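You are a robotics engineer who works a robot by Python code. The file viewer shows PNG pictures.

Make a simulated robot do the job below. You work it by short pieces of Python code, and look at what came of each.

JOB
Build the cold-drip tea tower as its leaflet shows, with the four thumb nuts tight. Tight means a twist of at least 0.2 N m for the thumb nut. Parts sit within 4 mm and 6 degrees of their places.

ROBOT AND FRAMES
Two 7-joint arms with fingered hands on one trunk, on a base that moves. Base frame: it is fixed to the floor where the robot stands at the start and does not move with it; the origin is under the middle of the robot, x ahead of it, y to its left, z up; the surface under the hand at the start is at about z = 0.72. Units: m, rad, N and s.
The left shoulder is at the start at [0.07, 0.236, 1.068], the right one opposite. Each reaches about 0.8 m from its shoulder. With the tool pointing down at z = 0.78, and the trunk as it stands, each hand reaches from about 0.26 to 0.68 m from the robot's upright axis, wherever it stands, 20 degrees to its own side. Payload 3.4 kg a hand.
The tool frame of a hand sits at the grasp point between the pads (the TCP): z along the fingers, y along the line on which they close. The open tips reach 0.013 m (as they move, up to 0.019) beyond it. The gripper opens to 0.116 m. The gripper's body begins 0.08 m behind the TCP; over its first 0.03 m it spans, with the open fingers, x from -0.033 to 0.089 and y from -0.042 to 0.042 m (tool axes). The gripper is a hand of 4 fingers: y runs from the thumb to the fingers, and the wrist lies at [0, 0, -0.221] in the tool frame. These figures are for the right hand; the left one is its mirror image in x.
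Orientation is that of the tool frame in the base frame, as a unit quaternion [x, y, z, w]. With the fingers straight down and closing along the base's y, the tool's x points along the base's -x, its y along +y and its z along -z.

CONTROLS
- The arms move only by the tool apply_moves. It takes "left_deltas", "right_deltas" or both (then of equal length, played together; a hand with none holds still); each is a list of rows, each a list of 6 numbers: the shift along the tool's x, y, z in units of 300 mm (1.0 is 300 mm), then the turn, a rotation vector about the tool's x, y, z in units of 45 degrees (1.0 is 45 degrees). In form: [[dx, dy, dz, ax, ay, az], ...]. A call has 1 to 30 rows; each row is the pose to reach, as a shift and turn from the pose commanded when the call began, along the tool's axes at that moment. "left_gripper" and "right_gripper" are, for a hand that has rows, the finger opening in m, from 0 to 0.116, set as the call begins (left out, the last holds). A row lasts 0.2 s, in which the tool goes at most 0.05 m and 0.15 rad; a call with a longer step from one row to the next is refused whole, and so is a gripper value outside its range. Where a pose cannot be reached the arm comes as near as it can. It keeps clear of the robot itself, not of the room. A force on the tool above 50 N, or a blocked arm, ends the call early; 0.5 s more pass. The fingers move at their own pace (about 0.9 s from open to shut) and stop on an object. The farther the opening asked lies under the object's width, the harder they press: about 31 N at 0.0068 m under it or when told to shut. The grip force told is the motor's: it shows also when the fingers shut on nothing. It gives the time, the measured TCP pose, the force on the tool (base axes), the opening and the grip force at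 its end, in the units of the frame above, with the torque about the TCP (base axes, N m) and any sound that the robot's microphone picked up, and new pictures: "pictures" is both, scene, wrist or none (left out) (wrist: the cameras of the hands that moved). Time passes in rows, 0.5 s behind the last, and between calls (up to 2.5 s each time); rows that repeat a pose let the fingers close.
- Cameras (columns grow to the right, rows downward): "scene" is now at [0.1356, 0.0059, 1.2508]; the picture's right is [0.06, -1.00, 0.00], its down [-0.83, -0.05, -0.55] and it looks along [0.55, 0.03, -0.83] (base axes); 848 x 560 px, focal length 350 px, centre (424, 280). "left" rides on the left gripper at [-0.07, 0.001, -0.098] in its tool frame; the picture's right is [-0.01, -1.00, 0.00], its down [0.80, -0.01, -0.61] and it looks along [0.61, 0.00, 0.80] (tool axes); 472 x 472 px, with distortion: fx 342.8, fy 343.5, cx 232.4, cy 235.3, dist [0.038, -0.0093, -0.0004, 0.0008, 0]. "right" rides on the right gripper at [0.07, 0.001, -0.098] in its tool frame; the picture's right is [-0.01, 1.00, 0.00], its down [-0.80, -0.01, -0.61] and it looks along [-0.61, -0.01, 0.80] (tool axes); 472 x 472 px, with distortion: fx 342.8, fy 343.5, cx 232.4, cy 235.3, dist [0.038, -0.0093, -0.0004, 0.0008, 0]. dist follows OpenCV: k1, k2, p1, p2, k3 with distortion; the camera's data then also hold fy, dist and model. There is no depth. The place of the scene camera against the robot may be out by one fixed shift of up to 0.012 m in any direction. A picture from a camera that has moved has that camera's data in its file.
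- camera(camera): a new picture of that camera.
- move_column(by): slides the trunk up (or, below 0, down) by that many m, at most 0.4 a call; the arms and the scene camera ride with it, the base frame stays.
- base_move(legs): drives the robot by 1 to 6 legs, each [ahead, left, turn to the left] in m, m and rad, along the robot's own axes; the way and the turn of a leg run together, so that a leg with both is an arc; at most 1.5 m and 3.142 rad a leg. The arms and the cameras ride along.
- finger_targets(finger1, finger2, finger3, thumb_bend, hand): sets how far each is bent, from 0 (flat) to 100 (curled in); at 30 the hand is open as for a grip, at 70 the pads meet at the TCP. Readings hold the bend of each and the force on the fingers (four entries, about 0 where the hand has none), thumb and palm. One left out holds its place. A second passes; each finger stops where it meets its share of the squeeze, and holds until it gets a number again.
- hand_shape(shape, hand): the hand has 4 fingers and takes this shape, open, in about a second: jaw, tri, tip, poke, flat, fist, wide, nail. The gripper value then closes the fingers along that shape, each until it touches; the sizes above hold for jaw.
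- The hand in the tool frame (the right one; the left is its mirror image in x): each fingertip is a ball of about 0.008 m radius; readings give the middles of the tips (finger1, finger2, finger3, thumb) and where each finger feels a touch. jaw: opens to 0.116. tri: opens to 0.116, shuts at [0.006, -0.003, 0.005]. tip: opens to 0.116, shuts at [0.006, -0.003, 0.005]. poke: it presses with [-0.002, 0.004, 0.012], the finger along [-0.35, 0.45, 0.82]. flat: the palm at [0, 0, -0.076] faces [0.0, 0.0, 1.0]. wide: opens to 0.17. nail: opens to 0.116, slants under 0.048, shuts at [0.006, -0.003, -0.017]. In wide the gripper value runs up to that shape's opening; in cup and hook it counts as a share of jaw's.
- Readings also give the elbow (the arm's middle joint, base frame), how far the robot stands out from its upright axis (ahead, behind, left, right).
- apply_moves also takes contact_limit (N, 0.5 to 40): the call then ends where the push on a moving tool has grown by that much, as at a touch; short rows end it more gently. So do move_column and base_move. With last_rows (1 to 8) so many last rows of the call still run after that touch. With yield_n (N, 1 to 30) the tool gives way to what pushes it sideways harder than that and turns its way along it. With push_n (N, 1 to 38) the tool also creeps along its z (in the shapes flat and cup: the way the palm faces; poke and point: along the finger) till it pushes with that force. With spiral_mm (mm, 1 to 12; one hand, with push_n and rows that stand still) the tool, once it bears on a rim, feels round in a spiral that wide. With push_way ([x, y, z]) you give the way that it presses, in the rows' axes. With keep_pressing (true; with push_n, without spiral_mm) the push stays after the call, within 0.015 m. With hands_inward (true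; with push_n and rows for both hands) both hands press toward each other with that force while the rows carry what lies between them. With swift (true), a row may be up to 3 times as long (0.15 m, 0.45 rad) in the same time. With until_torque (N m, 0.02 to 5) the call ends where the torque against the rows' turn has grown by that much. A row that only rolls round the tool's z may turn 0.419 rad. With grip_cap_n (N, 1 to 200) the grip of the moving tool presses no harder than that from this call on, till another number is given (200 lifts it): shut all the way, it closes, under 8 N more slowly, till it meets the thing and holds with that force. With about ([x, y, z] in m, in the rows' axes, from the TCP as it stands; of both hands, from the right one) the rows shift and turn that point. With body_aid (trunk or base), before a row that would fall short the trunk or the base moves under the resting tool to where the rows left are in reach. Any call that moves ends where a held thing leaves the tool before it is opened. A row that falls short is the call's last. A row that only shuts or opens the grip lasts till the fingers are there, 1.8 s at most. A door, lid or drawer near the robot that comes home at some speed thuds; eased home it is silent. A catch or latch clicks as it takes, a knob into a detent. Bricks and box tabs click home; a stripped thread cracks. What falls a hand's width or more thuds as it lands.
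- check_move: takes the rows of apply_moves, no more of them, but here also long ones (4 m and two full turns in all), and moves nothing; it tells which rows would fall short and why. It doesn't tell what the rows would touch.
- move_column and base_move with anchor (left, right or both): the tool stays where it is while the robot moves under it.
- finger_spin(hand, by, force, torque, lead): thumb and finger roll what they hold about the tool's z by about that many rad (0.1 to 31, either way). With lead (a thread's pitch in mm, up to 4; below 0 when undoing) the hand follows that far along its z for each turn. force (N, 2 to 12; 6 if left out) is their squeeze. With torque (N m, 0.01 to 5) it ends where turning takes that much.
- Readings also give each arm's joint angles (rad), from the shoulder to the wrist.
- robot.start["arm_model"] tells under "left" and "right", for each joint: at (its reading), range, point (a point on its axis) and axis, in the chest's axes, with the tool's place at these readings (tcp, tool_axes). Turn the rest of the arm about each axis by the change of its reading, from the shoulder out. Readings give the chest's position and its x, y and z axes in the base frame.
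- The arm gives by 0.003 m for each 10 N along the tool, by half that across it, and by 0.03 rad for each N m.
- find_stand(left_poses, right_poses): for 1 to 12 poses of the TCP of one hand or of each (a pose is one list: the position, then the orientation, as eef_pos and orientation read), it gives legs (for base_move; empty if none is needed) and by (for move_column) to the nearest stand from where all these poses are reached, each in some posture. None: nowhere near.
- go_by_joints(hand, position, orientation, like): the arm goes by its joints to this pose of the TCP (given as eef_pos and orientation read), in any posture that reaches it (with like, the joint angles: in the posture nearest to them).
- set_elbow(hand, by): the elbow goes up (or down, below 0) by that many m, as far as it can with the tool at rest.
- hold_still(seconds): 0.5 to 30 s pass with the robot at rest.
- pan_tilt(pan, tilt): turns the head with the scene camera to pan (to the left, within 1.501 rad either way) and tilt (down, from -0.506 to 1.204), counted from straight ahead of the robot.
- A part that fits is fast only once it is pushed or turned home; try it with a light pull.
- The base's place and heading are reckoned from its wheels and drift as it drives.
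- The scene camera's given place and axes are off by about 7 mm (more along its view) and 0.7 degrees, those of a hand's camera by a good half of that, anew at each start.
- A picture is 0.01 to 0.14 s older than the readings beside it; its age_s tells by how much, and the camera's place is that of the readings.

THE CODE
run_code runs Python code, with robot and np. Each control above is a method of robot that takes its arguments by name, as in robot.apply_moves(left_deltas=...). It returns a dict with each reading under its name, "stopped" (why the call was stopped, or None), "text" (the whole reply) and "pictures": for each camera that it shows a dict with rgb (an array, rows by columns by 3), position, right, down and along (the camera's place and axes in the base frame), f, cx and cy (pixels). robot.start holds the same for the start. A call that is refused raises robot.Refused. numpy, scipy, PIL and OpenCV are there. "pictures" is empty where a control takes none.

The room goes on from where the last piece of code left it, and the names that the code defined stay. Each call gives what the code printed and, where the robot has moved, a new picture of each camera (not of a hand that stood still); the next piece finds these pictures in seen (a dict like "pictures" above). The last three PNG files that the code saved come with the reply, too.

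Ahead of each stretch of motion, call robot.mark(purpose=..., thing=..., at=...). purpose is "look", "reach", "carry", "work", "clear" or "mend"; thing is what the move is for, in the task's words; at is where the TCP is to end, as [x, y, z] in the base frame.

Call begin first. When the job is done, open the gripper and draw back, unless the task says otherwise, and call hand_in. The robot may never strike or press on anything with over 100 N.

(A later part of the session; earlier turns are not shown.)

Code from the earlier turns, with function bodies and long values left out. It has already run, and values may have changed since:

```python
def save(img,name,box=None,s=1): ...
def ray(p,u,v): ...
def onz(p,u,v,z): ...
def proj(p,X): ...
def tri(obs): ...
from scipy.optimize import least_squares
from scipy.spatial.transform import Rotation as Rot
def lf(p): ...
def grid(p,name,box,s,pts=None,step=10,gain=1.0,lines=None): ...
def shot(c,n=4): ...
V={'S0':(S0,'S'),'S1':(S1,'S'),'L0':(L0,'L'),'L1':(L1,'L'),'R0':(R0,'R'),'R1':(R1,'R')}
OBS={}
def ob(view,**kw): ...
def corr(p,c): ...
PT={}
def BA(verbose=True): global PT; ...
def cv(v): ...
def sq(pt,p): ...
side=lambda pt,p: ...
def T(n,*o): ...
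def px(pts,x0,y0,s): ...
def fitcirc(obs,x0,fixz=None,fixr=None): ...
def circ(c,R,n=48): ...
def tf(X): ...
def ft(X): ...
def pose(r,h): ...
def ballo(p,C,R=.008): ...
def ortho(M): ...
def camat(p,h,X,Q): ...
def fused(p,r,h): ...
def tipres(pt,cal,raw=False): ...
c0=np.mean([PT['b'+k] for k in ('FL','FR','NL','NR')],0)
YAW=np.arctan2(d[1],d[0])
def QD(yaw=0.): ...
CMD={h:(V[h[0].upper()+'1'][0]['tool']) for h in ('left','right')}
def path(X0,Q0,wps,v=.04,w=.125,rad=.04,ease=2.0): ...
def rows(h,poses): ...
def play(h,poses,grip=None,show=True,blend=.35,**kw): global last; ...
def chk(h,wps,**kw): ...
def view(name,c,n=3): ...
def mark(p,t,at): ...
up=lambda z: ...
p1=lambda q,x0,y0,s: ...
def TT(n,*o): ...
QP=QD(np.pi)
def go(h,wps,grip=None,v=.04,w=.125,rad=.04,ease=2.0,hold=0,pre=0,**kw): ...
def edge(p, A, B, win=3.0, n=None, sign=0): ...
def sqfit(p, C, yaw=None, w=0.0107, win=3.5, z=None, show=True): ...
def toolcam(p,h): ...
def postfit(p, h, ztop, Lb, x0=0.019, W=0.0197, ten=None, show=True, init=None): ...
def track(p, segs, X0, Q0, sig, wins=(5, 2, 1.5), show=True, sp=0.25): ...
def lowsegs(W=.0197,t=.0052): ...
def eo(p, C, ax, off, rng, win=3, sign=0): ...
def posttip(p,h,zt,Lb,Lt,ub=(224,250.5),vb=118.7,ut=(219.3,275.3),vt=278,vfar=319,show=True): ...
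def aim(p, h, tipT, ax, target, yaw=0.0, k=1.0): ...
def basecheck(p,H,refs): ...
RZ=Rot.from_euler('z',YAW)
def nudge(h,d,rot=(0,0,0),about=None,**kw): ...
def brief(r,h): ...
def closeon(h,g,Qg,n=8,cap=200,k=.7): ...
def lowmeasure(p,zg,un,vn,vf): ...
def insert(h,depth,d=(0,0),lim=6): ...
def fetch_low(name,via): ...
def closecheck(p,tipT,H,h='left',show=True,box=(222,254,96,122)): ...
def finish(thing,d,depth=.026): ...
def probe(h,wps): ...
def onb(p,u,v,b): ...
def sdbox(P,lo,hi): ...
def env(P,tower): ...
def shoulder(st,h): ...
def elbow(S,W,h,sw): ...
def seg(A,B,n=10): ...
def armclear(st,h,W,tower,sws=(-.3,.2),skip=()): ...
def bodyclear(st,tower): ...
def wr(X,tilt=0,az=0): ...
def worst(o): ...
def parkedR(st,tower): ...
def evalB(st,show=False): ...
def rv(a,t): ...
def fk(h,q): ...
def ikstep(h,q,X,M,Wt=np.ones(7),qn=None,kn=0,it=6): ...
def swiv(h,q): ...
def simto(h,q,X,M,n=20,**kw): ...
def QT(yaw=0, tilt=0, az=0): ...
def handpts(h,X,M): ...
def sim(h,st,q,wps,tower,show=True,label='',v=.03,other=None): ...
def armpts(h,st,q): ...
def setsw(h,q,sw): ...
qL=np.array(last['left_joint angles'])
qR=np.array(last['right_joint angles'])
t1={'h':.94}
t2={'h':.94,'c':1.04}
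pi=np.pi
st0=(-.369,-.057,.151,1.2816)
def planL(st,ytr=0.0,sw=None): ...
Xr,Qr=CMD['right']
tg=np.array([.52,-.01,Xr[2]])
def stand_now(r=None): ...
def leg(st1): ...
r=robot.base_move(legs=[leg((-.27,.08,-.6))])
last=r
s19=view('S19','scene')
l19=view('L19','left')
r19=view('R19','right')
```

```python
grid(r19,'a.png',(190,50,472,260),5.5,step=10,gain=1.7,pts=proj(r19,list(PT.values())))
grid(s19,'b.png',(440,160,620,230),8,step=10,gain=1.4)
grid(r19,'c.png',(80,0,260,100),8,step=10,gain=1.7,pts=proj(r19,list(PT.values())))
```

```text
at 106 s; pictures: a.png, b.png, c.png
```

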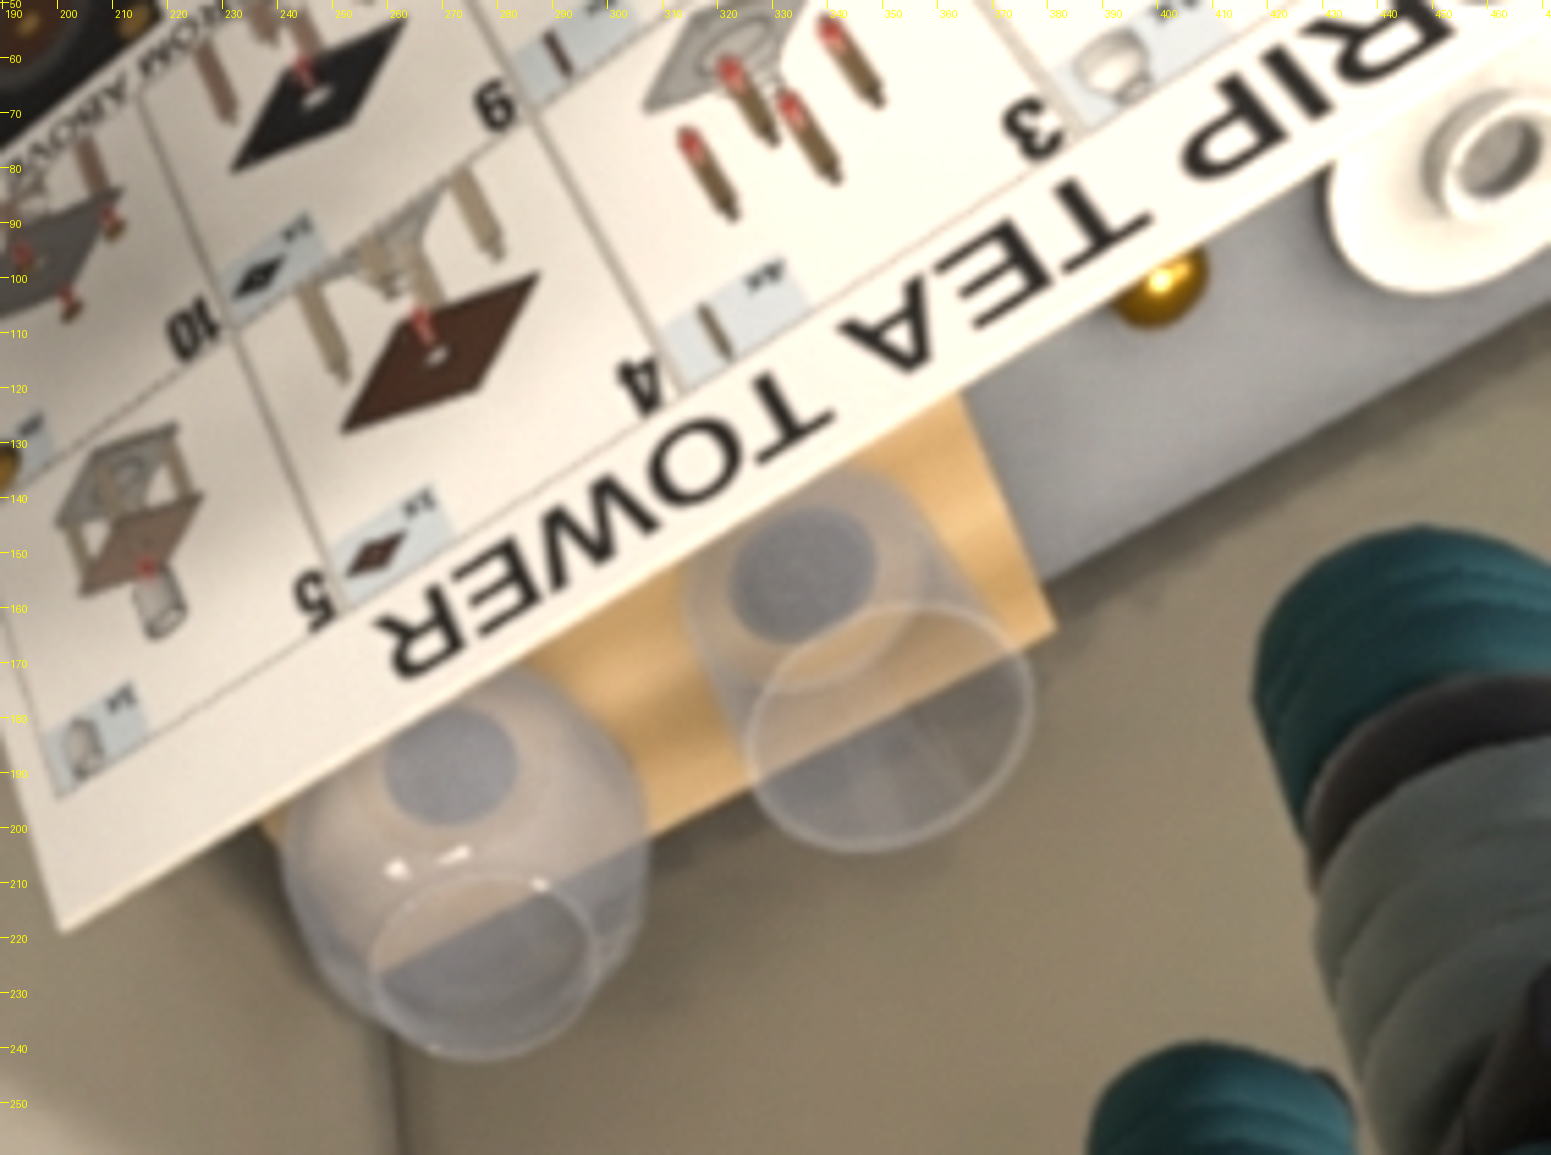

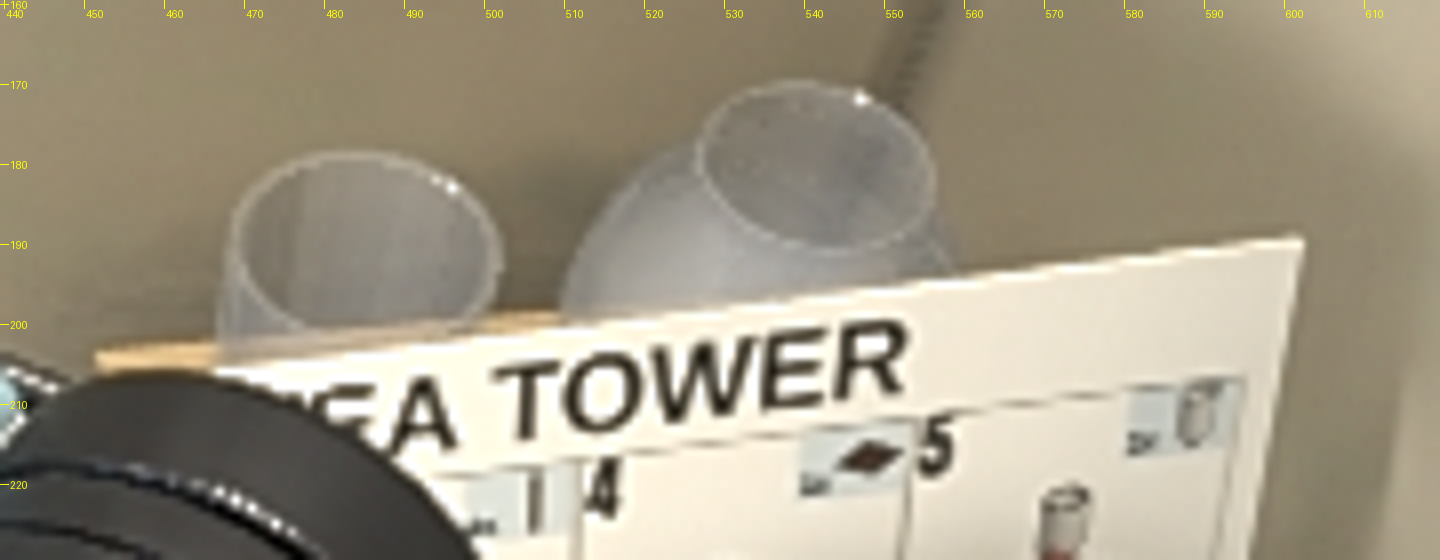

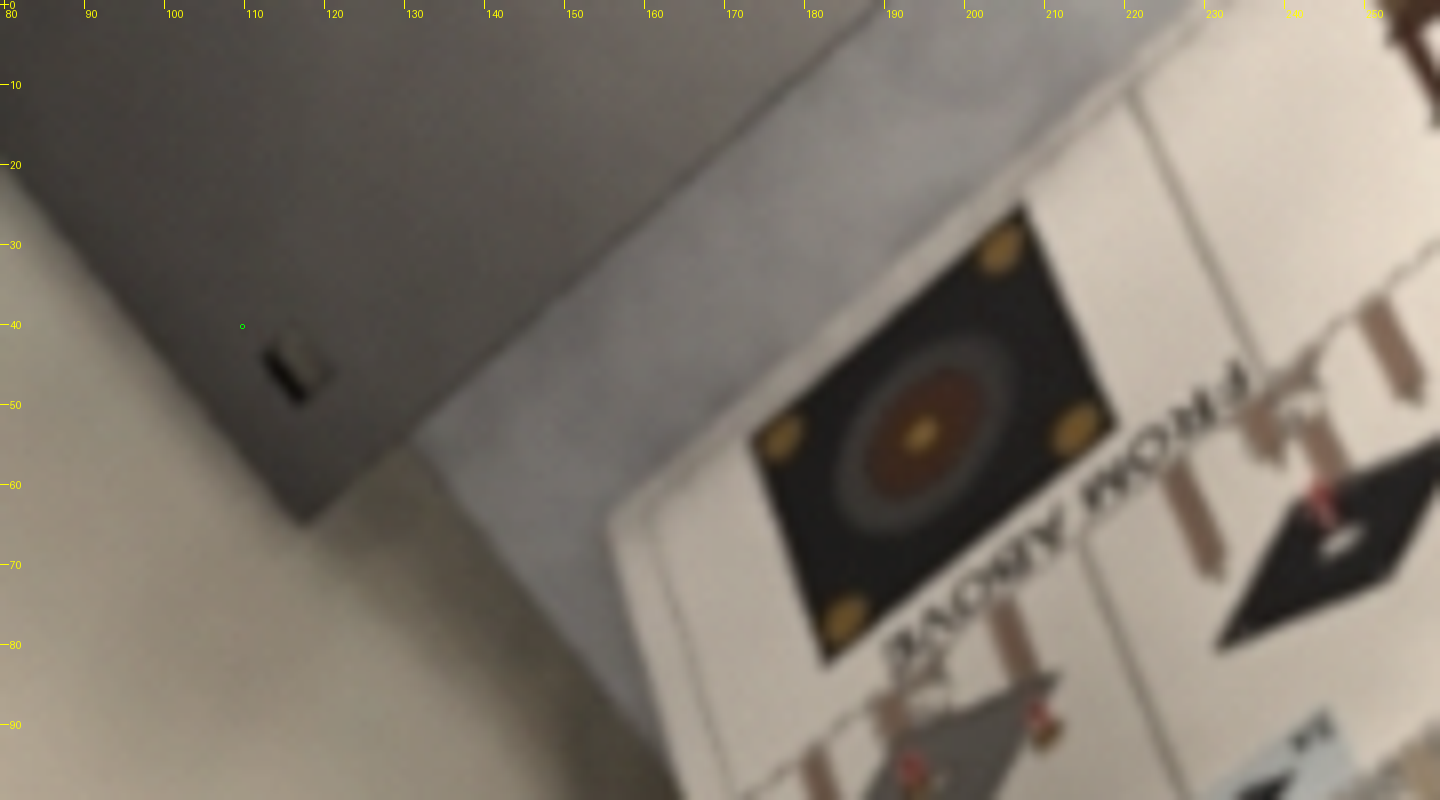

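```python
def rereg(views):
    global c0,YAW,RZ,QP
    O=[(cv(v),k,OBS[(v,k)]) for v,k in OBS if v in views and k in PT]
    def Tm(x,P): return Rot.from_euler('z',x[2]).apply(np.array(P)-c0*[1,1,0])+c0*[1,1,0]+[x[0],x[1],0]
    s=least_squares(lambda x:np.concatenate([proj(p,Tm(x,PT[k]))[0]-uv for p,k,uv in O]),np.zeros(3),x_scale=1e-3,loss='soft_l1'); x=s.x
    print('drift',x,'res',s.fun.round(1)); R_=Rot.from_euler('z',x[2])
    for k in PT: PT[k]=Tm(x,PT[k])
    for v,(p,c) in list(V.items()):
        if v in views: continue
        q=dict(p); q['position']=Tm(x,p['position'])
        for k in('right','down','along'): q[k]=R_.apply(p[k])
        if 'tool' in p: q['tool']=(Tm(x,p['tool'][0]),R_*p['tool'][1])
        V[v]=(q,c)
    c0=Tm(x,c0); YAW=YAW+x[2]; RZ=Rot.from_euler('z',YAW); QP=QD(np.pi)
def obz(view,x0,y0,s,**kw): ob(view,**{k:p1(v,x0,y0,s) for k,v in kw.items()})
obz('S19',215,225,10,mFL=(641,219),mFR=(1247,177),mNR=(1224,705),mNL=(556,754),n1=(224,932),n2=(475,1068),fk=(862,986))
obz('S19',370,310,5.5,tFL=(913,211),tFR=(1285,153),tNR=(1464,557),tNL=(1049,627),lk=(821,594))
obz('S19',440,160,8,lfTR=(1304,237),cyl=(367,245),glb=(816,166),rkFL=(95,352))
obz('L19',0,20,5,tNL=(56,627),tFL=(654,1064),lk=(338,463))
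obz('R19',190,50,5.5,lfTR=(62,934),cyl=(890,727),glb=(485,967),rkFL=(1058,629),n4=(1157,280),hub=(1492,162))
obz('R19',80,0,8,tFR=(297,364))
ob('S1',lfTR=p1((1436,295),420,190,6),cyl=p1((755,152),420,190,6),glb=p1((1110,182),420,190,6))
ob('R1',cyl=p1((957,731),30,80,7),rkFL=p1((1234,790),30,80,7),n4=p1((171,932),220,0,6),hub=p1((433,1040),220,0,6))
ob('S0',lfTR=(751.2,126.9))
ob('L9',bNR=(232.35,100.9),bNL=p1((1005,257),0,0,2.5),tNL=p1((123,200),0,0,2.5),lk=p1((354,276),0,0,2.5))
rereg(['S19','L19','R19'])
BA()
for k,v in PT.items(): print(k,tf(v))
print(stand_now())
```

```text
drift [0.0037 0.0025 0.0167] res [-0.3 -0.4 -0.2 -0.3 -0.5 -0.2 -0.2 -0.3 -0.5 -0.4 -0.5 -0.4  1.3  1.6 -0.2  0.2 -0.   0.4 -0.8  0.1 -0.3  0.1 -0.3  0.4 -0.3  0.6  0.   0.4 -0.6  0.6 -0.1
 -0.2]
cost 37.421772158986684 353
{'S': array([ 0.0009, -0.0015,  0.0054,  0.0102, -0.0011,  0.0028]), 'L': array([-0.0044, -0.0015, -0.0052, -0.0041,  0.0075, -0.0001]), 'R': array([-0.0023, -0.001 ,  0.0017,  0.0002, -0.0014, -0.0008])}
L0 rms 0.29 [] [-0.0004  0.0002 -0.0003 -0.0001 -0.001   0.0008]
L1 rms 0.22 [] [-0.0001 -0.0002 -0.0001  0.001   0.0005 -0.0006]
L19 rms 0.11 [] [-0.      0.0003  0.0002 -0.0006  0.0001 -0.0005]
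L5 rms 0.20 [] [-0.0005 -0.0005  0.0002 -0.0006 -0.     -0.0002]
L9 rms 0.14 [] [ 0.0005 -0.     -0.0003  0.0002  0.0005  0.0007]
R1 rms 0.14 [] [-0.0003 -0.0002  0.0001  0.0002 -0.0003 -0.0001]
R19 rms 0.06 [] [-0.      0.      0.     -0.0002  0.0001 -0.    ]
S0 rms 0.20 [] [-0.0001 -0.0001 -0.0001 -0.      0.0002 -0.    ]
S1 rms 0.22 [('fk', array([-0.2, -1. ]))] [ 0.0002  0.      0.0001 -0.0001  0.0001 -0.0004]
S19 rms 0.16 [] [-0.0001  0.     -0.      0.0004 -0.0003  0.0005]
bFL [0.0742 0.075  0.748 ]
bFR [ 0.0742 -0.0749  0.7479]
bNL [-0.0757  0.075   0.7479]
bNR [-0.0757 -0.0749  0.7479]
fk [0.1658 0.2386 0.8059]
fs [0.1663 0.24   0.7272]
l1 [-0.069   0.4234  0.9412]
l2 [-0.0068  0.423   0.9412]
l3 [0.0551 0.423  0.9412]
l4 [0.1173 0.4231 0.9412]
lfTL [0.2631 0.0621 0.9847]
lk [-0.0695 -0.1549  0.7565]
mFL [0.4123 0.3156 0.7487]
mFR [0.4013 0.1662 0.7487]
mNL [0.2628 0.3266 0.7488]
mNR [0.2518 0.1772 0.7488]
n1 [0.2384 0.4053 0.7321]
n2 [0.1967 0.3473 0.7307]
tFL [ 0.0595 -0.2318  0.7488]
tFR [ 0.0588 -0.3818  0.7487]
tNL [-0.0905 -0.2312  0.7487]
tNR [-0.0912 -0.3812  0.7487]
u1 [-0.0688  0.3532  0.9438]
u2 [-0.0065  0.3535  0.9436]
u3 [0.0548 0.3529 0.9437]
u4 [0.1168 0.353  0.9437]
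cyl [ 0.3868 -0.1848  0.886 ]
glb [ 0.3846 -0.3096  0.8983]
hub [0.4199 0.0354 0.7233]
lfTR [ 0.2635 -0.3594  0.9841]
n4 [ 0.3932 -0.0564  0.7281]
rkFL [ 0.4542 -0.1276  0.7807]
(np.float64(-0.2766282347393244), np.float64(0.07362506467848628), np.float64(-0.6053682761768554), 1.283)
at 106 s; pictures: none, as the robot has not moved
```

```python
CMD['left']=l19['tool']; CMD['right']=r19['tool']
TOWER={'h':.94}
def stand_now(r=None):
    r=r or last; p=tf(r['chest position']); ax_=r['chest axes'][0]; return (p[0]-.003,p[1],np.arctan2(ax_[1],ax_[0])-YAW,r['chest position'][2])
def simr(h,wps):
    st=stand_now(); o='left' if h=='right' else 'right'
    return sim(h,st,np.array(last[h+'_joint angles']),wps,TOWER,label='sim',other=armpts(o,st,np.array(last[o+'_joint angles'])))
def W_(wps): return [(ft(np.array(X,float)),None if Q is None else RZ*Q) for X,Q in wps]
def got(h,wps,**kw): return go(h,W_(wps),**kw)
def platepose(pref):
    Pp=np.array([tf(PT[pref+k]) for k in('FL','FR','NR','NL')]); d=(Pp[0]+Pp[1]-Pp[2]-Pp[3]); e=(Pp[0]+Pp[3]-Pp[1]-Pp[2])
    return Pp.mean(0),(np.arctan2(d[1],d[0])+np.arctan2(-e[0],e[1]))/2
Cm,ym=platepose('m'); print(Cm,ym)
Qg=QT(-pi+ym+.206); gP=Cm-Qg.apply([.0215,-.0562,0]); gP[2]=.7478; print(gP)
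w=[([.12,.11,1.015],QT(-3.5)),([.27,.185,.97],Qg),(gP+up(.12),Qg),(gP+up(.045),Qg)]
simr('left',w)
mark('reach','middle plate',ft(gP))
r=robot.finger_targets(hand='left',finger1=40.7,finger2=35.2,finger3=37.2,thumb_bend=100); last=r
r=got('left',w,ease=2.5); print(r['left_fingertips'],r['left_bend'])
l20=view('L20','left'); s20=view('S20','scene')
grid(l20,'a.png',(0,0,472,472),3,step=20,gain=1.3,pts=proj(l20,list(PT.values())),lines=[proj(l20,circ(ft(Cm),.02))])
```

```text
[0.3321 0.2464 0.7487] -0.07358505451236569
[0.3182 0.1878 0.7478]
sim err 0.000 jl 0.00 sw 0.39 E [0.15 0.36 1.21] q [ 1.06  1.13 -1.77  1.39  1.45 -0.88 -0.51] {}
left t 112.3 tab [0.3184 0.1864 0.7932] lean [0. 0.] yaw -3.011 F [0.1, 0.6, -1.2] T [0.01, 0.01, -0.01] gap 0.0238 ff [0.0, 0.0, 0.1, 0.0, 0.0, 0.1]
   q [1.037, 1.133, -1.721, 1.389, 1.429, -0.908, -0.51] elbow(tab) [0.149 0.359 1.208] chest [0.1201, 0.1176, 1.283]
[[-0.0188, 0.0522, 0.0048], [0.0184, 0.0586, 0.0045], [0.0193, -0.0559, 0.0049], [-0.0193, 0.0244, -0.023]] [40.0, 35.0, 37.0, 100.0]
at 112 s; pictures: scene, left, a.png
```

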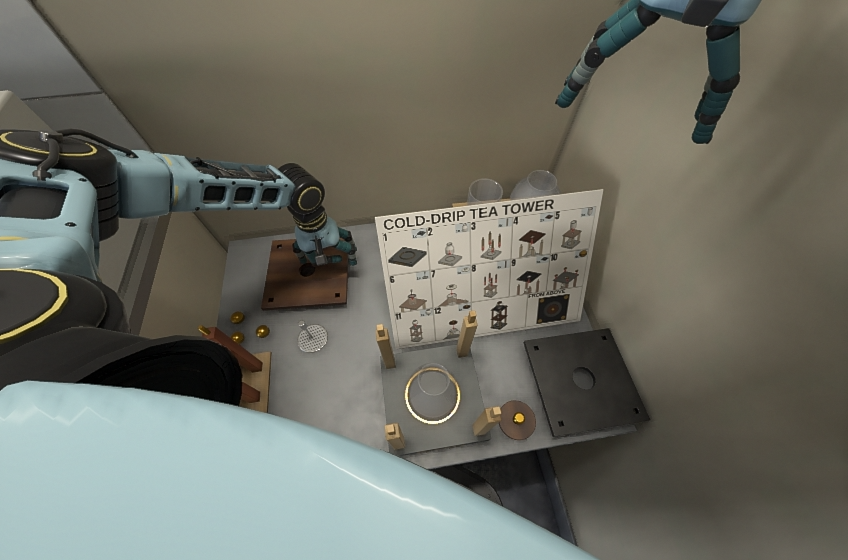

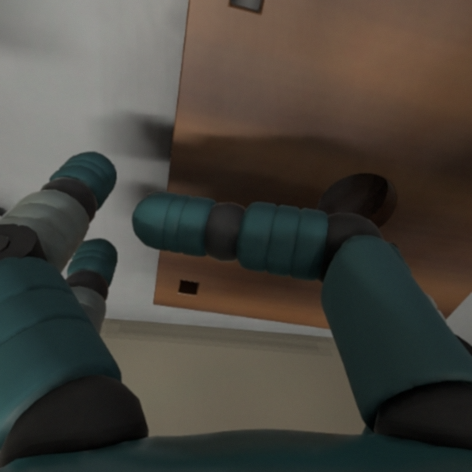

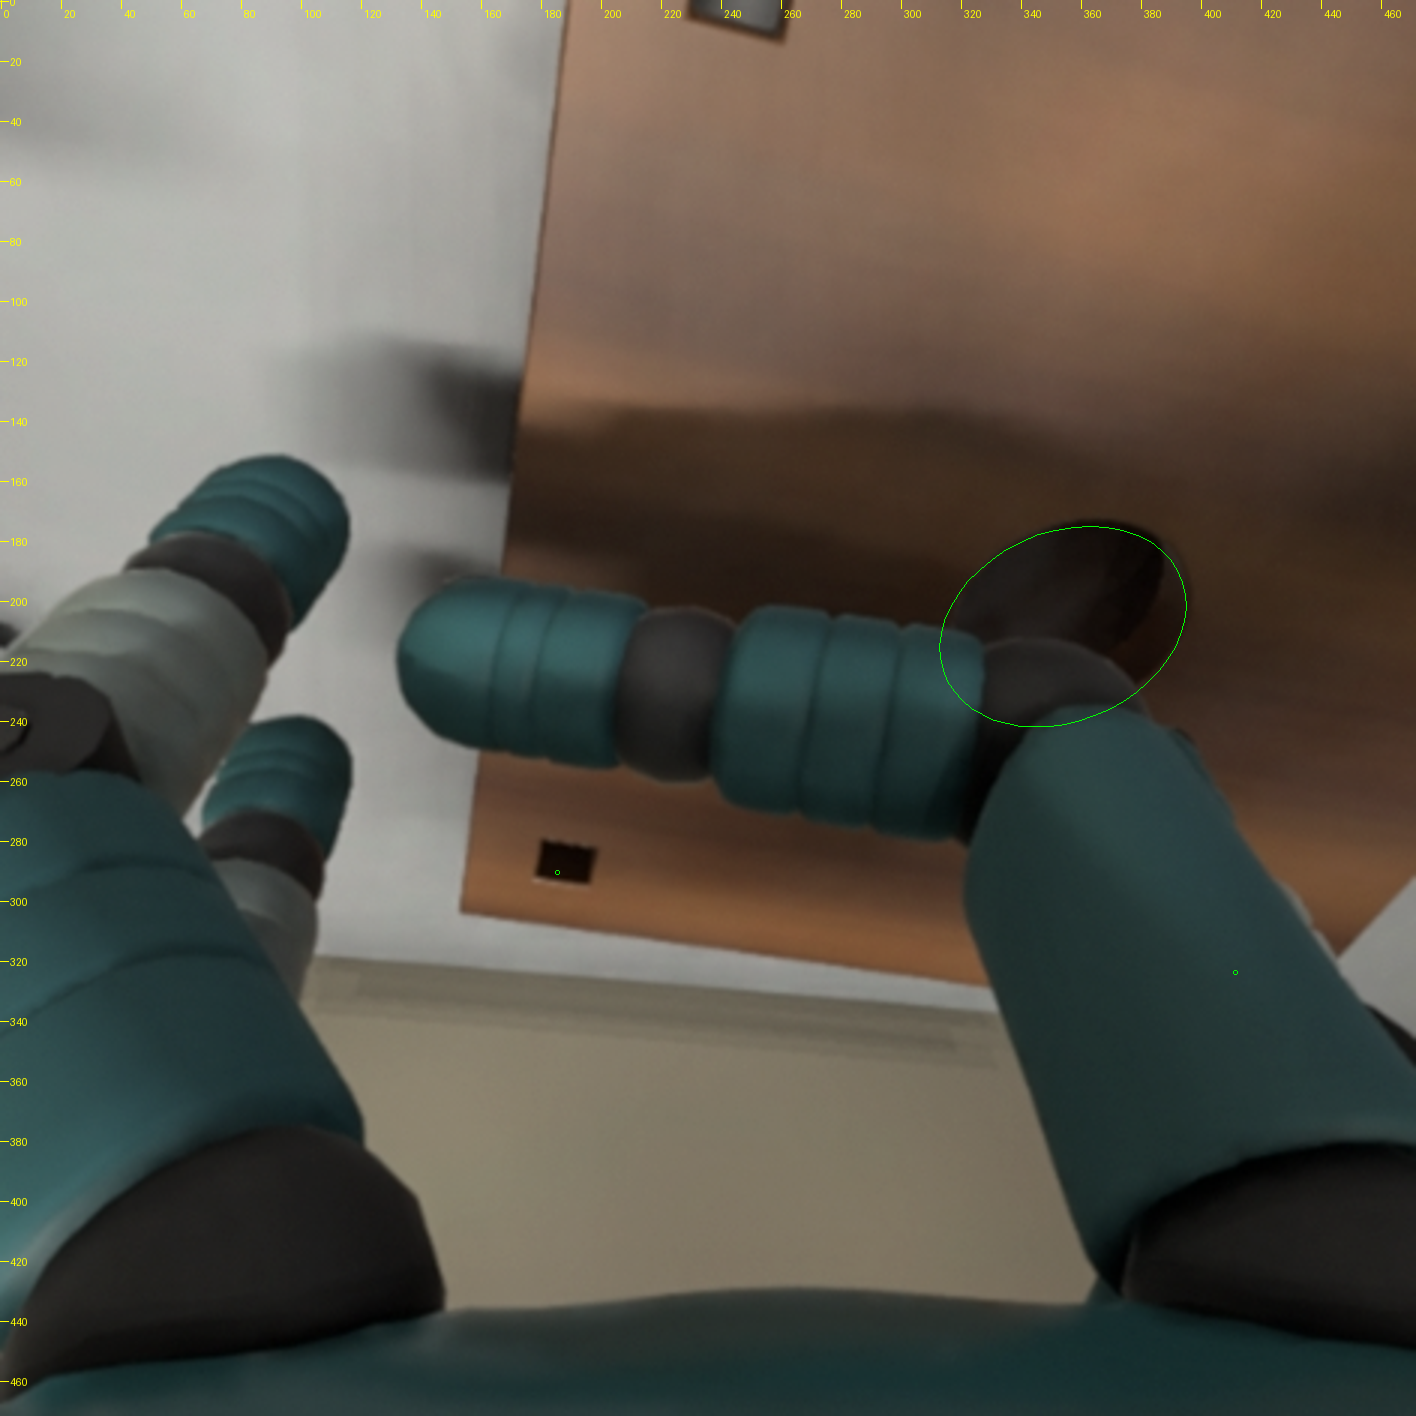

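```python
Hf=sqfit(l20,PT['mFR'],yaw=YAW+ym,w=.011,win=6)
Rm=Rot.from_euler('z',YAW+ym)
for s_,off in (((-.14,-.12),-.02),((-.10,-.08),-.02),((-.01,.012),-.02)):
    uv=proj(l20,Hf+Rm.apply([[s_[0],off,0],[s_[1],off,0]])); e,m=edge(l20,uv[0],uv[1],6); print('right edge',Rm.inv().apply(onz(l20,*e,Hf[2])-Hf),m)
for s_ in((-.01,.01),(.04,.07)):
    uv=proj(l20,Hf+Rm.apply([[.02,s_[0],0],[.02,s_[1],0]])); e,m=edge(l20,uv[0],uv[1],6); print('far edge',Rm.inv().apply(onz(l20,*e,Hf[2])-Hf),m)
print(tf(PT['mFR']))
grid(l20,'a.png',(305,160,410,250),11,step=10,gain=4)
grid(l20,'b.png',(215,0,280,30),16,step=5,gain=1.6)
grid(cv('LR5'),'c.png',(265,290,370,390),11,step=10,gain=2)
```

```text
sq [0.3984 0.1677 0.7487] w 0.0106 0.01091
right edge [-0.1306 -0.0196  0.    ] 40.37569833514118
right edge [-0.0905 -0.0193  0.    ] 13.212299737919107
right edge [ 0.0006 -0.0197  0.    ] 42.6719239921519
far edge [ 0.0194 -0.0001  0.    ] 47.27606608370297
far edge [0.0195 0.0548 0.    ] 43.70615850358223
[0.4013 0.1662 0.7487]
at 112 s; pictures: a.png, b.png, c.png
```

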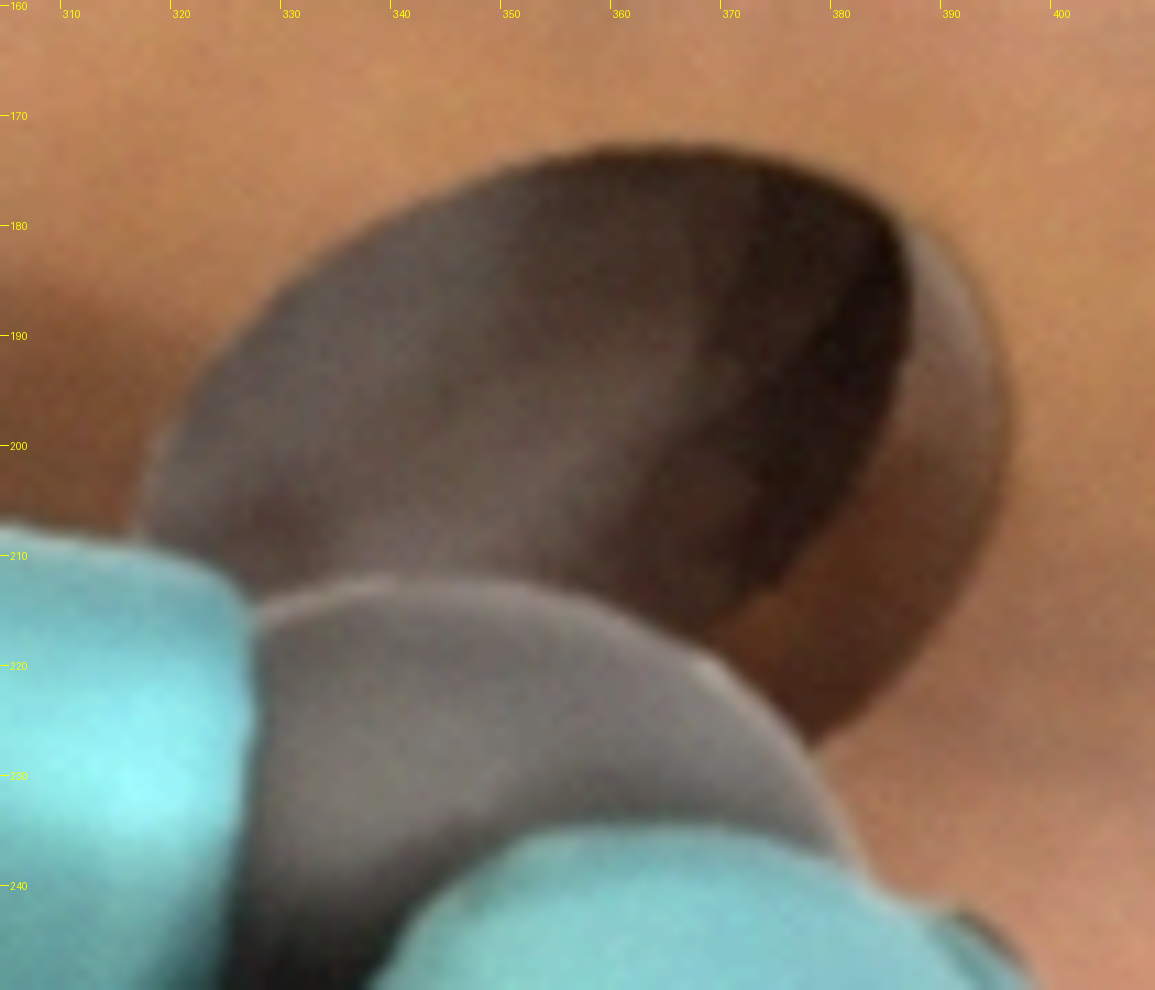

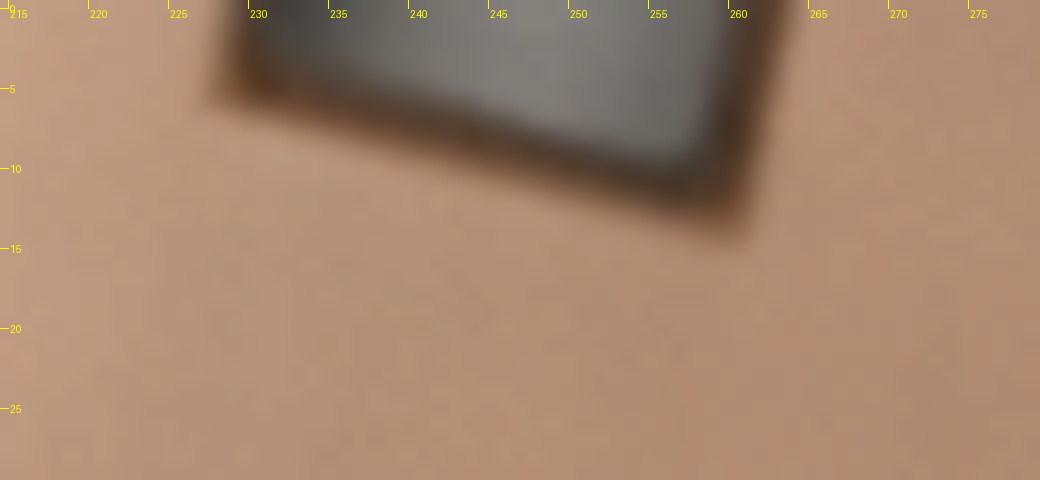

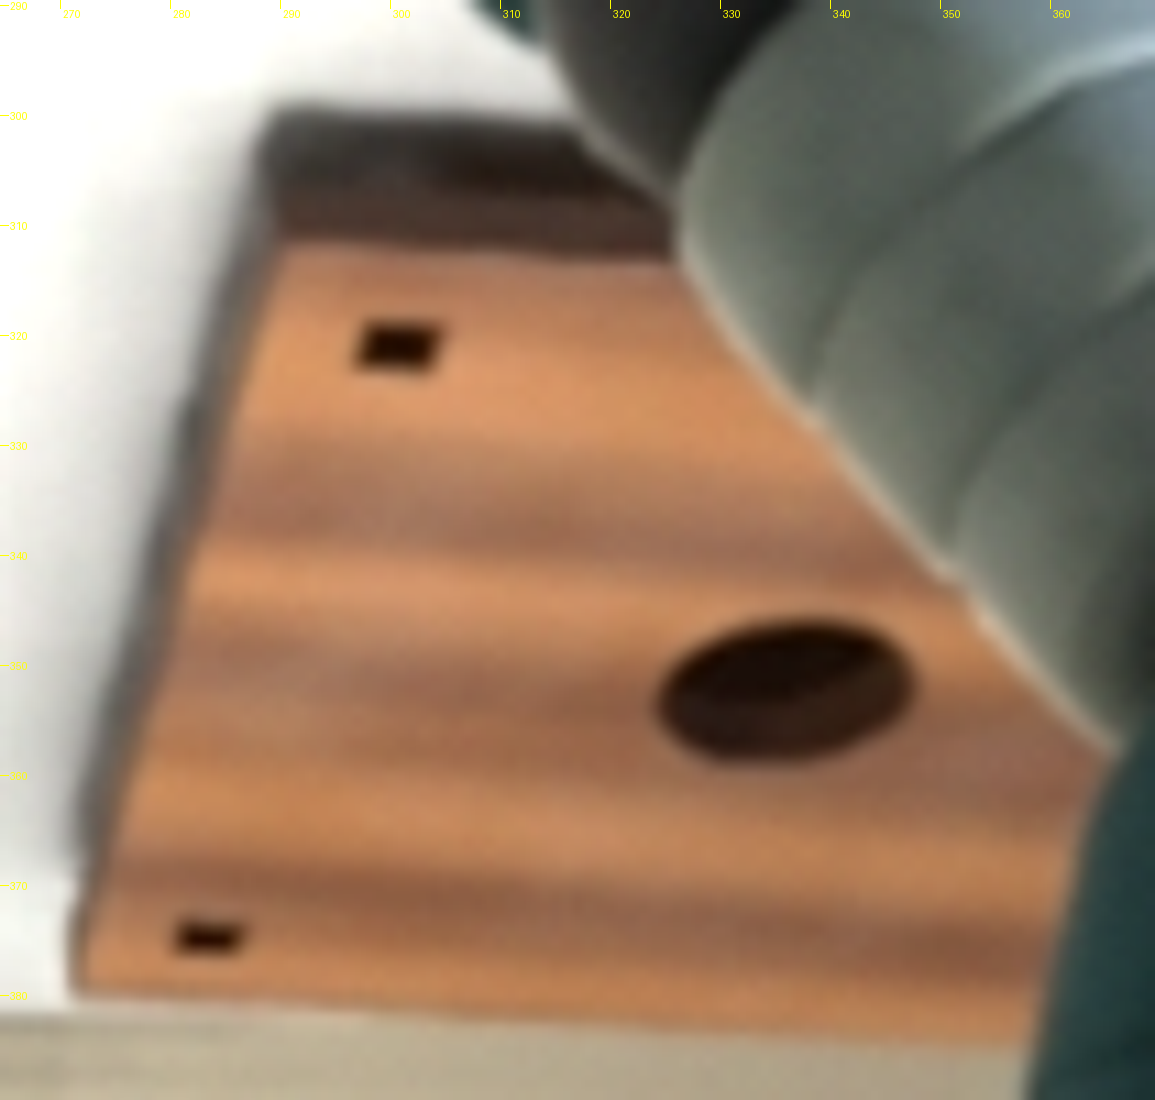

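```python
for z in(.747,.7487,.7505):
    a=onz(l20,*p1((480,170),215,0,16),z); b=onz(l20,*proj(l20,Hf)[0],z); print(z,np.linalg.norm(a-b)+.0054,tf(a),tf(b))
top=px([(133,535),(250,315),(470,175),(660,143),(880,205),(1015,410),(970,590),(815,745)],305,160,11); bot=px([(910,290),(880,430),(800,560),(700,640)],305,160,11)
cc,e=fitcirc([(l20,top)],[*ft(Cm)[:2],.7487,.02],fixz=.7487); print(tf(cc[:3]),cc[3],e)
for z in(.740,.738,.7365,.735): print(z,[round(np.linalg.norm(onz(l20,u,v,z)[:2]-cc[:2]),4) for u,v in bot])
```

```text
0.747 0.14898912742430082 [0.2571 0.1784 0.747 ] [0.4002 0.1677 0.747 ]
0.7487 0.14732038607643597 [0.2569 0.1783 0.7487] [0.3984 0.1677 0.7487]
0.7505 0.14555348347281444 [0.2568 0.1782 0.7505] [0.3965 0.1678 0.7505]
[0.3301 0.2469 0.7487] 0.019395848274547423 0.0003
0.74 [np.float64(0.0183), np.float64(0.0175), np.float64(0.0174), np.float64(0.0172)]
0.738 [np.float64(0.0189), np.float64(0.0186), np.float64(0.0189), np.float64(0.0188)]
0.7365 [np.float64(0.0194), np.float64(0.0195), np.float64(0.0201), np.float64(0.0201)]
0.735 [np.float64(0.0199), np.float64(0.0204), np.float64(0.0212), np.float64(0.0214)]
at 112 s; pictures: none, as the robot has not moved
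```

```python
zt=.7464
Hf=onz(l20,*proj(l20,Hf)[0],zt); cc,e=fitcirc([(l20,top)],[*ft(Cm)[:2],zt,.02],fixz=zt)
Cm=(tf(cc[:3])+tf(Hf)+Rot.from_euler('z',ym).apply([-.075,.075,0]))/2; print(Cm,tf(cc[:3]))
gP=Cm-Qg.apply([.0215,-.0562,0]); gP[2]=zt-.006+.0047
X,Q=l20['tool']; Xc,Qc=CMD['left']
r=go('left',[(Xc+(ft(gP)-X)*[1,1,.4],RZ*Qg),(Xc+ft(gP)-X,RZ*Qg)],v=.02,ease=1.5,hold=1,rad=.005)
print(gP)
l21=view('L21','left')
grid(l21,'a.png',(0,0,472,472),3,step=20,gain=1.5,lines=[proj(l21,circ(ft(Cm),.02))],pts=proj(l21,[Hf]))
```

```text
[0.3315 0.248  0.7464] [0.3314 0.2481 0.7464]
left t 113.6 tab [0.3154 0.1885 0.7454] lean [0. 0.] yaw -3.011 F [0.0, -0.1, -1.1] T [0.01, -0.01, 0.01] gap 0.0238 ff [0.1, 0.1, 0.0, 0.0, 0.0, 0.1]
   q [0.958, 1.018, -1.754, 1.22, 1.473, -0.799, -0.56] elbow(tab) [0.152 0.338 1.182] chest [0.1199, 0.1164, 1.2828]
[0.3176 0.1895 0.7451]
at 114 s; pictures: scene, left, a.png
```

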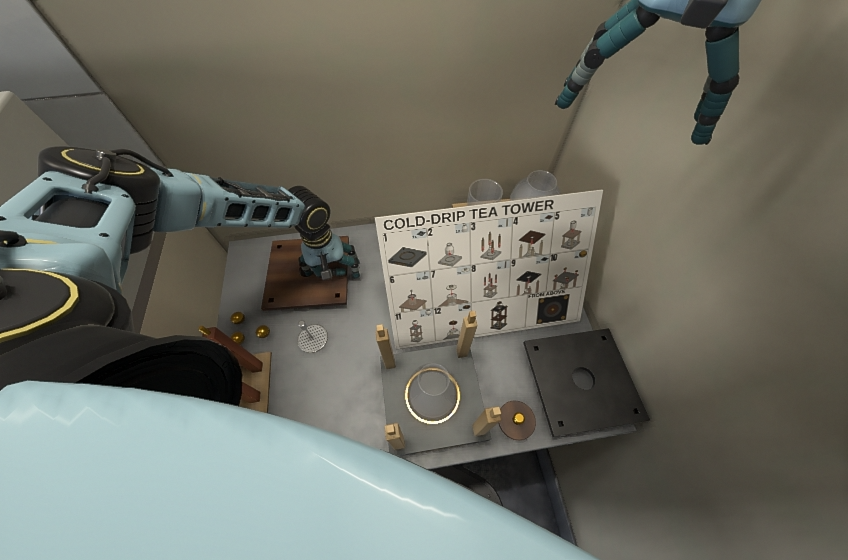

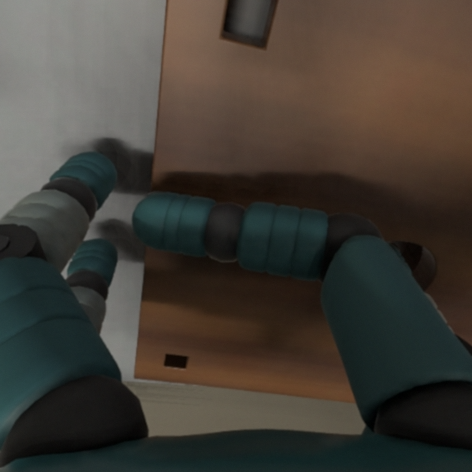

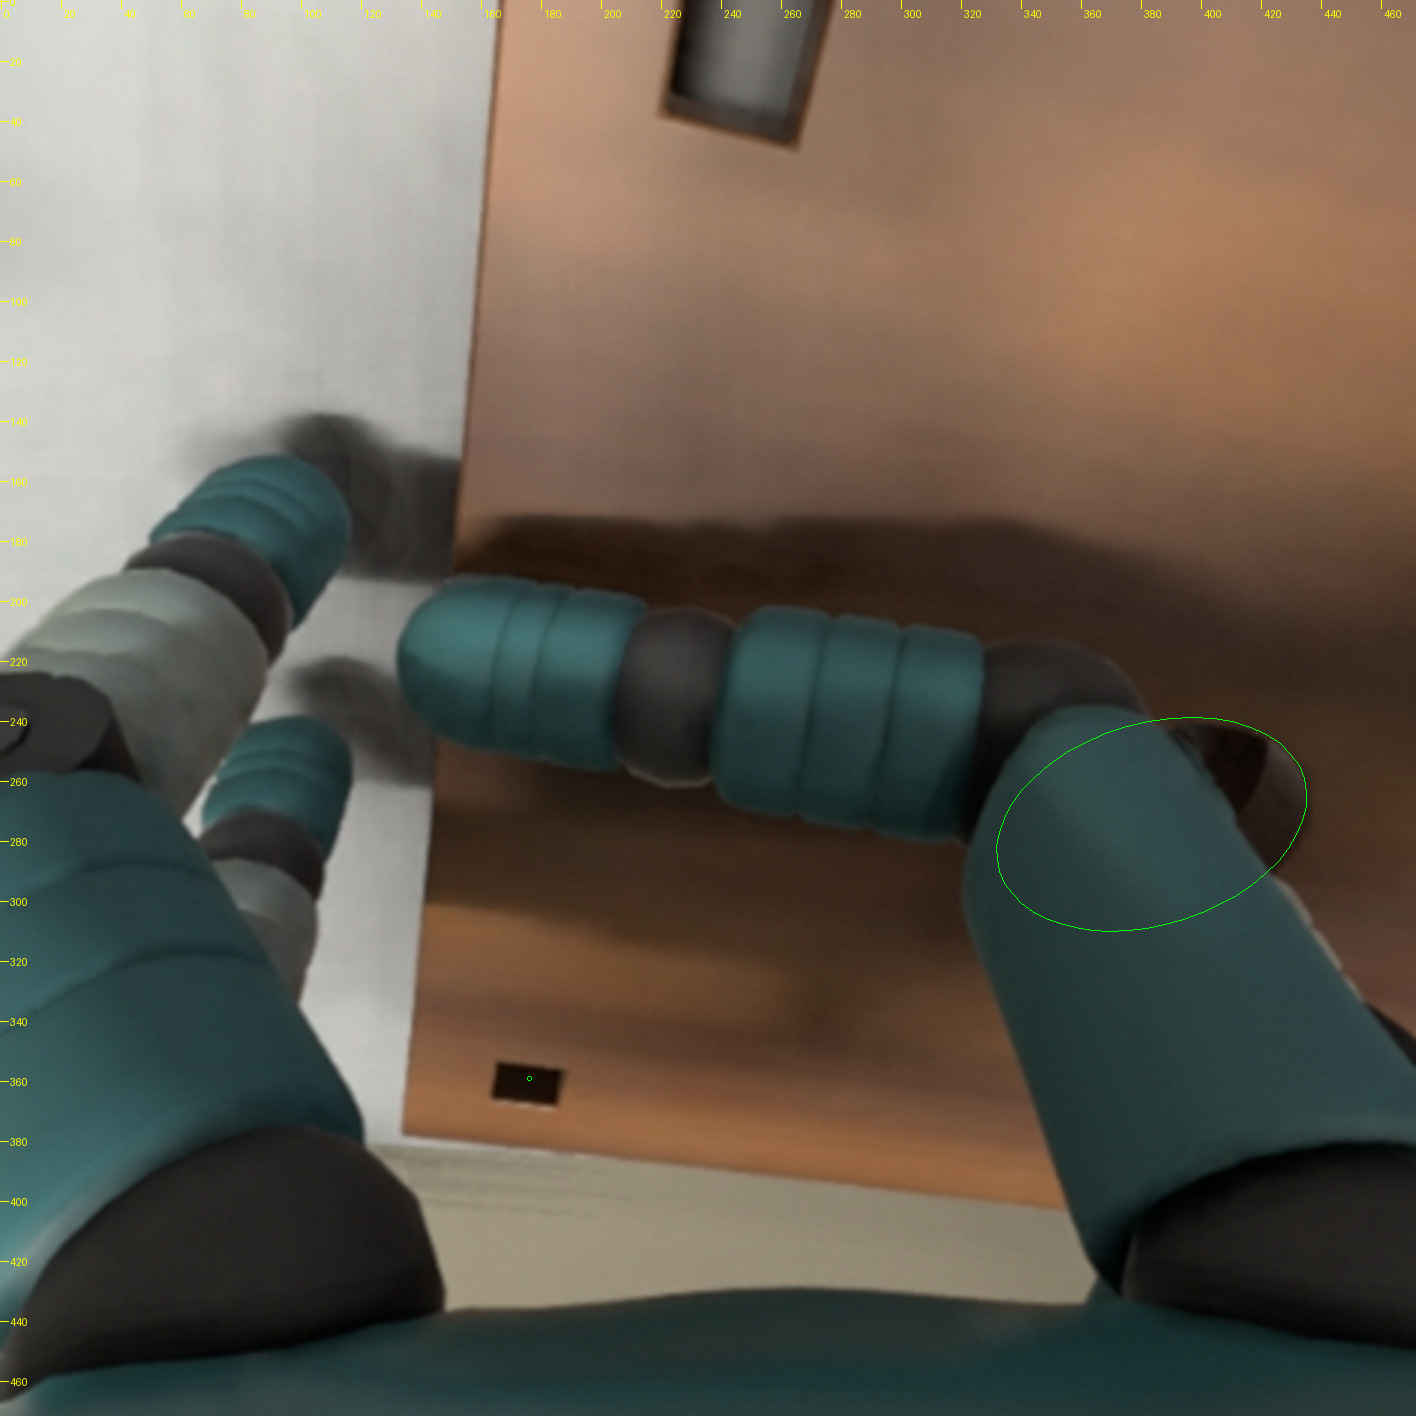

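```python
def platesegs(hw=.0055,E=.0947,kind='m'):
    # plate frame: origin at the top's centre, axes like the table's; the edges that the left camera sees
    S=[]
    cx,cy=.075,-.075
    S+=[((cx+s*hw,cy-.003,0),(cx+s*hw,cy+.003,0)) for s in(-1,1)]+[((cx-.003,cy+s*hw,0),(cx+.003,cy+s*hw,0)) for s in(-1,1)]
    cx=-.075
    S+=[((cx+hw,cy-.004,0),(cx+hw,cy+.004,0)),((cx+.000,cy-hw,0),(cx+.004,cy-hw,0)),((cx+.000,cy+hw,0),(cx+.004,cy+hw,0))]
    S+=[((a,-E,0),(a+.012,-E,0)) for a in(-.072,-.055,.078)]+[((E,b,0),(E,b+.02,0)) for b in(-.09,-.05,-.02)]
    return S
Xp,Qp,e=track(l21,platesegs(),ft(Cm),RZ*Rot.from_euler('z',ym),[.003,.003,.003,.004,.004,.01],wins=(4,2,1.5))
X,Q=l21['tool']; print('plate in tool',Q.inv().apply(Xp-X),'world',tf(Xp),(RZ.inv()*Qp).as_rotvec())
grid(l21,'a.png',(120,0,360,420),3.4,step=20,gain=1.5,pts=e)
```

```text
track dx [ 0.     -0.0002  0.0022  0.0025  0.0077 -0.0015] 
 res [-0.3 -0.5 -0.1 -0.2  0.1  0.7 -1.3  0.   0.   0.3  0.2  0.1  0. ] 
 str [41. 55. 42. 32. 25. 33. 28. 44. 41. 43. 38. 22. 20.]
plate in tool [ 0.0241 -0.0573 -0.0024] world [0.3315 0.2478 0.7486] [ 0.0028  0.0076 -0.0751]
at 114 s; pictures: a.png
```

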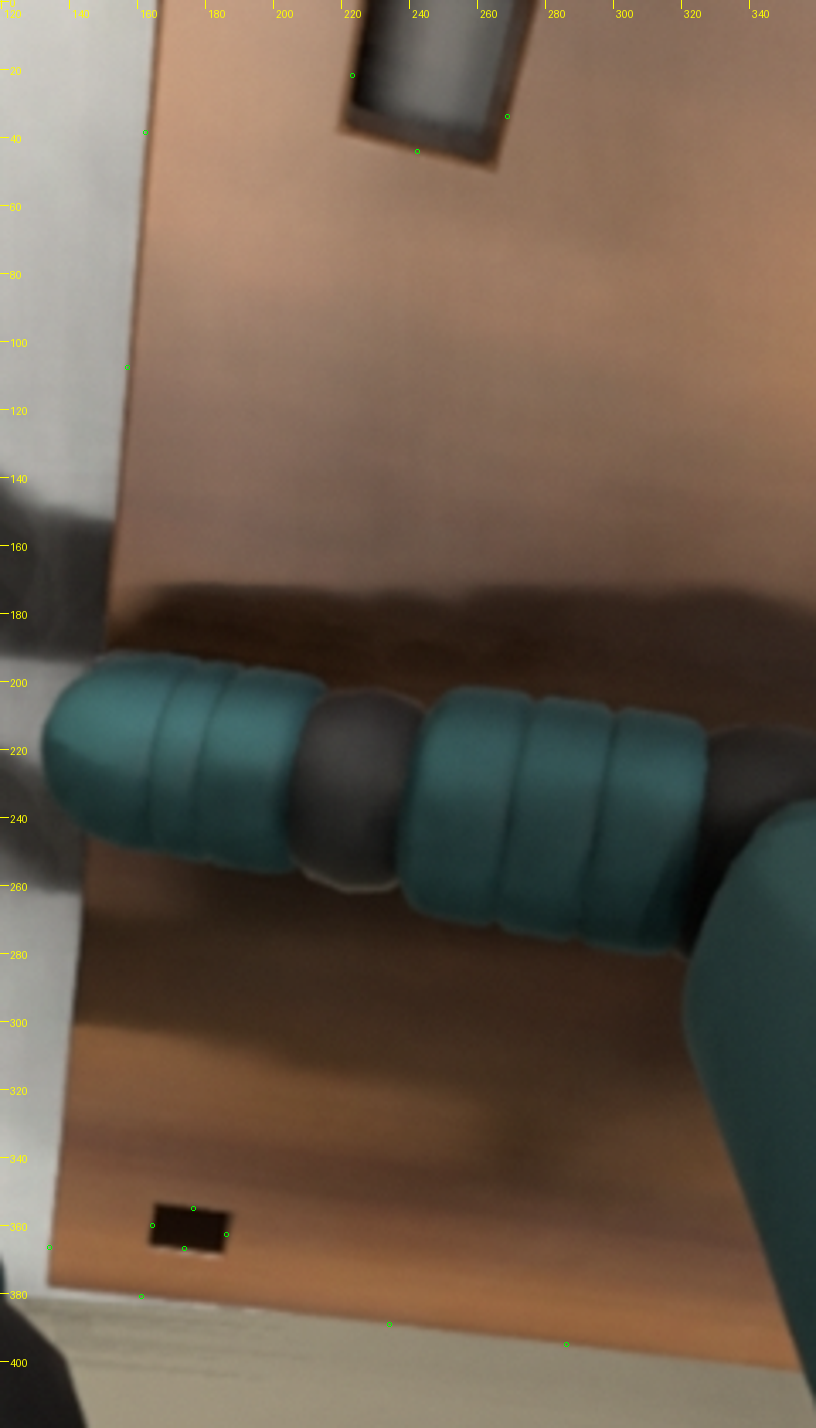

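```python
r=nudge('left',[.002,.001,0],show=False)
r=robot.finger_targets(hand='left',finger1=56,finger2=51,finger3=53); last=r
brief(r,'left'); print(r['left_fingertips'],r['left_bend'],r['left_grip_force'])
```

```text
left t 115.4 tab [0.3178 0.1885 0.7453] lean [0. 0.] yaw -3.011 F [-0.2, -0.9, -0.1] T [-0.01, -0.02, 0.03] gap 0.0131 ff [6.3, 7.0, 12.7, 0.1, 0.1, 0.1]
   q [0.956, 1.012, -1.751, 1.204, 1.482, -0.801, -0.574] elbow(tab) [0.153 0.335 1.181] chest [0.12, 0.1164, 1.2827]
   | left_touch: [[-0.0175, 0.0238, 0.0042], [0.0197, 0.032, 0.0066], [0.017, -0.0448, 0.0033], -]
[[-0.0188, 0.0297, 0.0041], [0.0196, 0.0376, 0.0056], [0.0186, -0.0503, 0.0055], [-0.0195, 0.0239, -0.0224]] [55.0, 49.0, 41.0, 100.0] 12.8
at 115 s; pictures: scene, left
```

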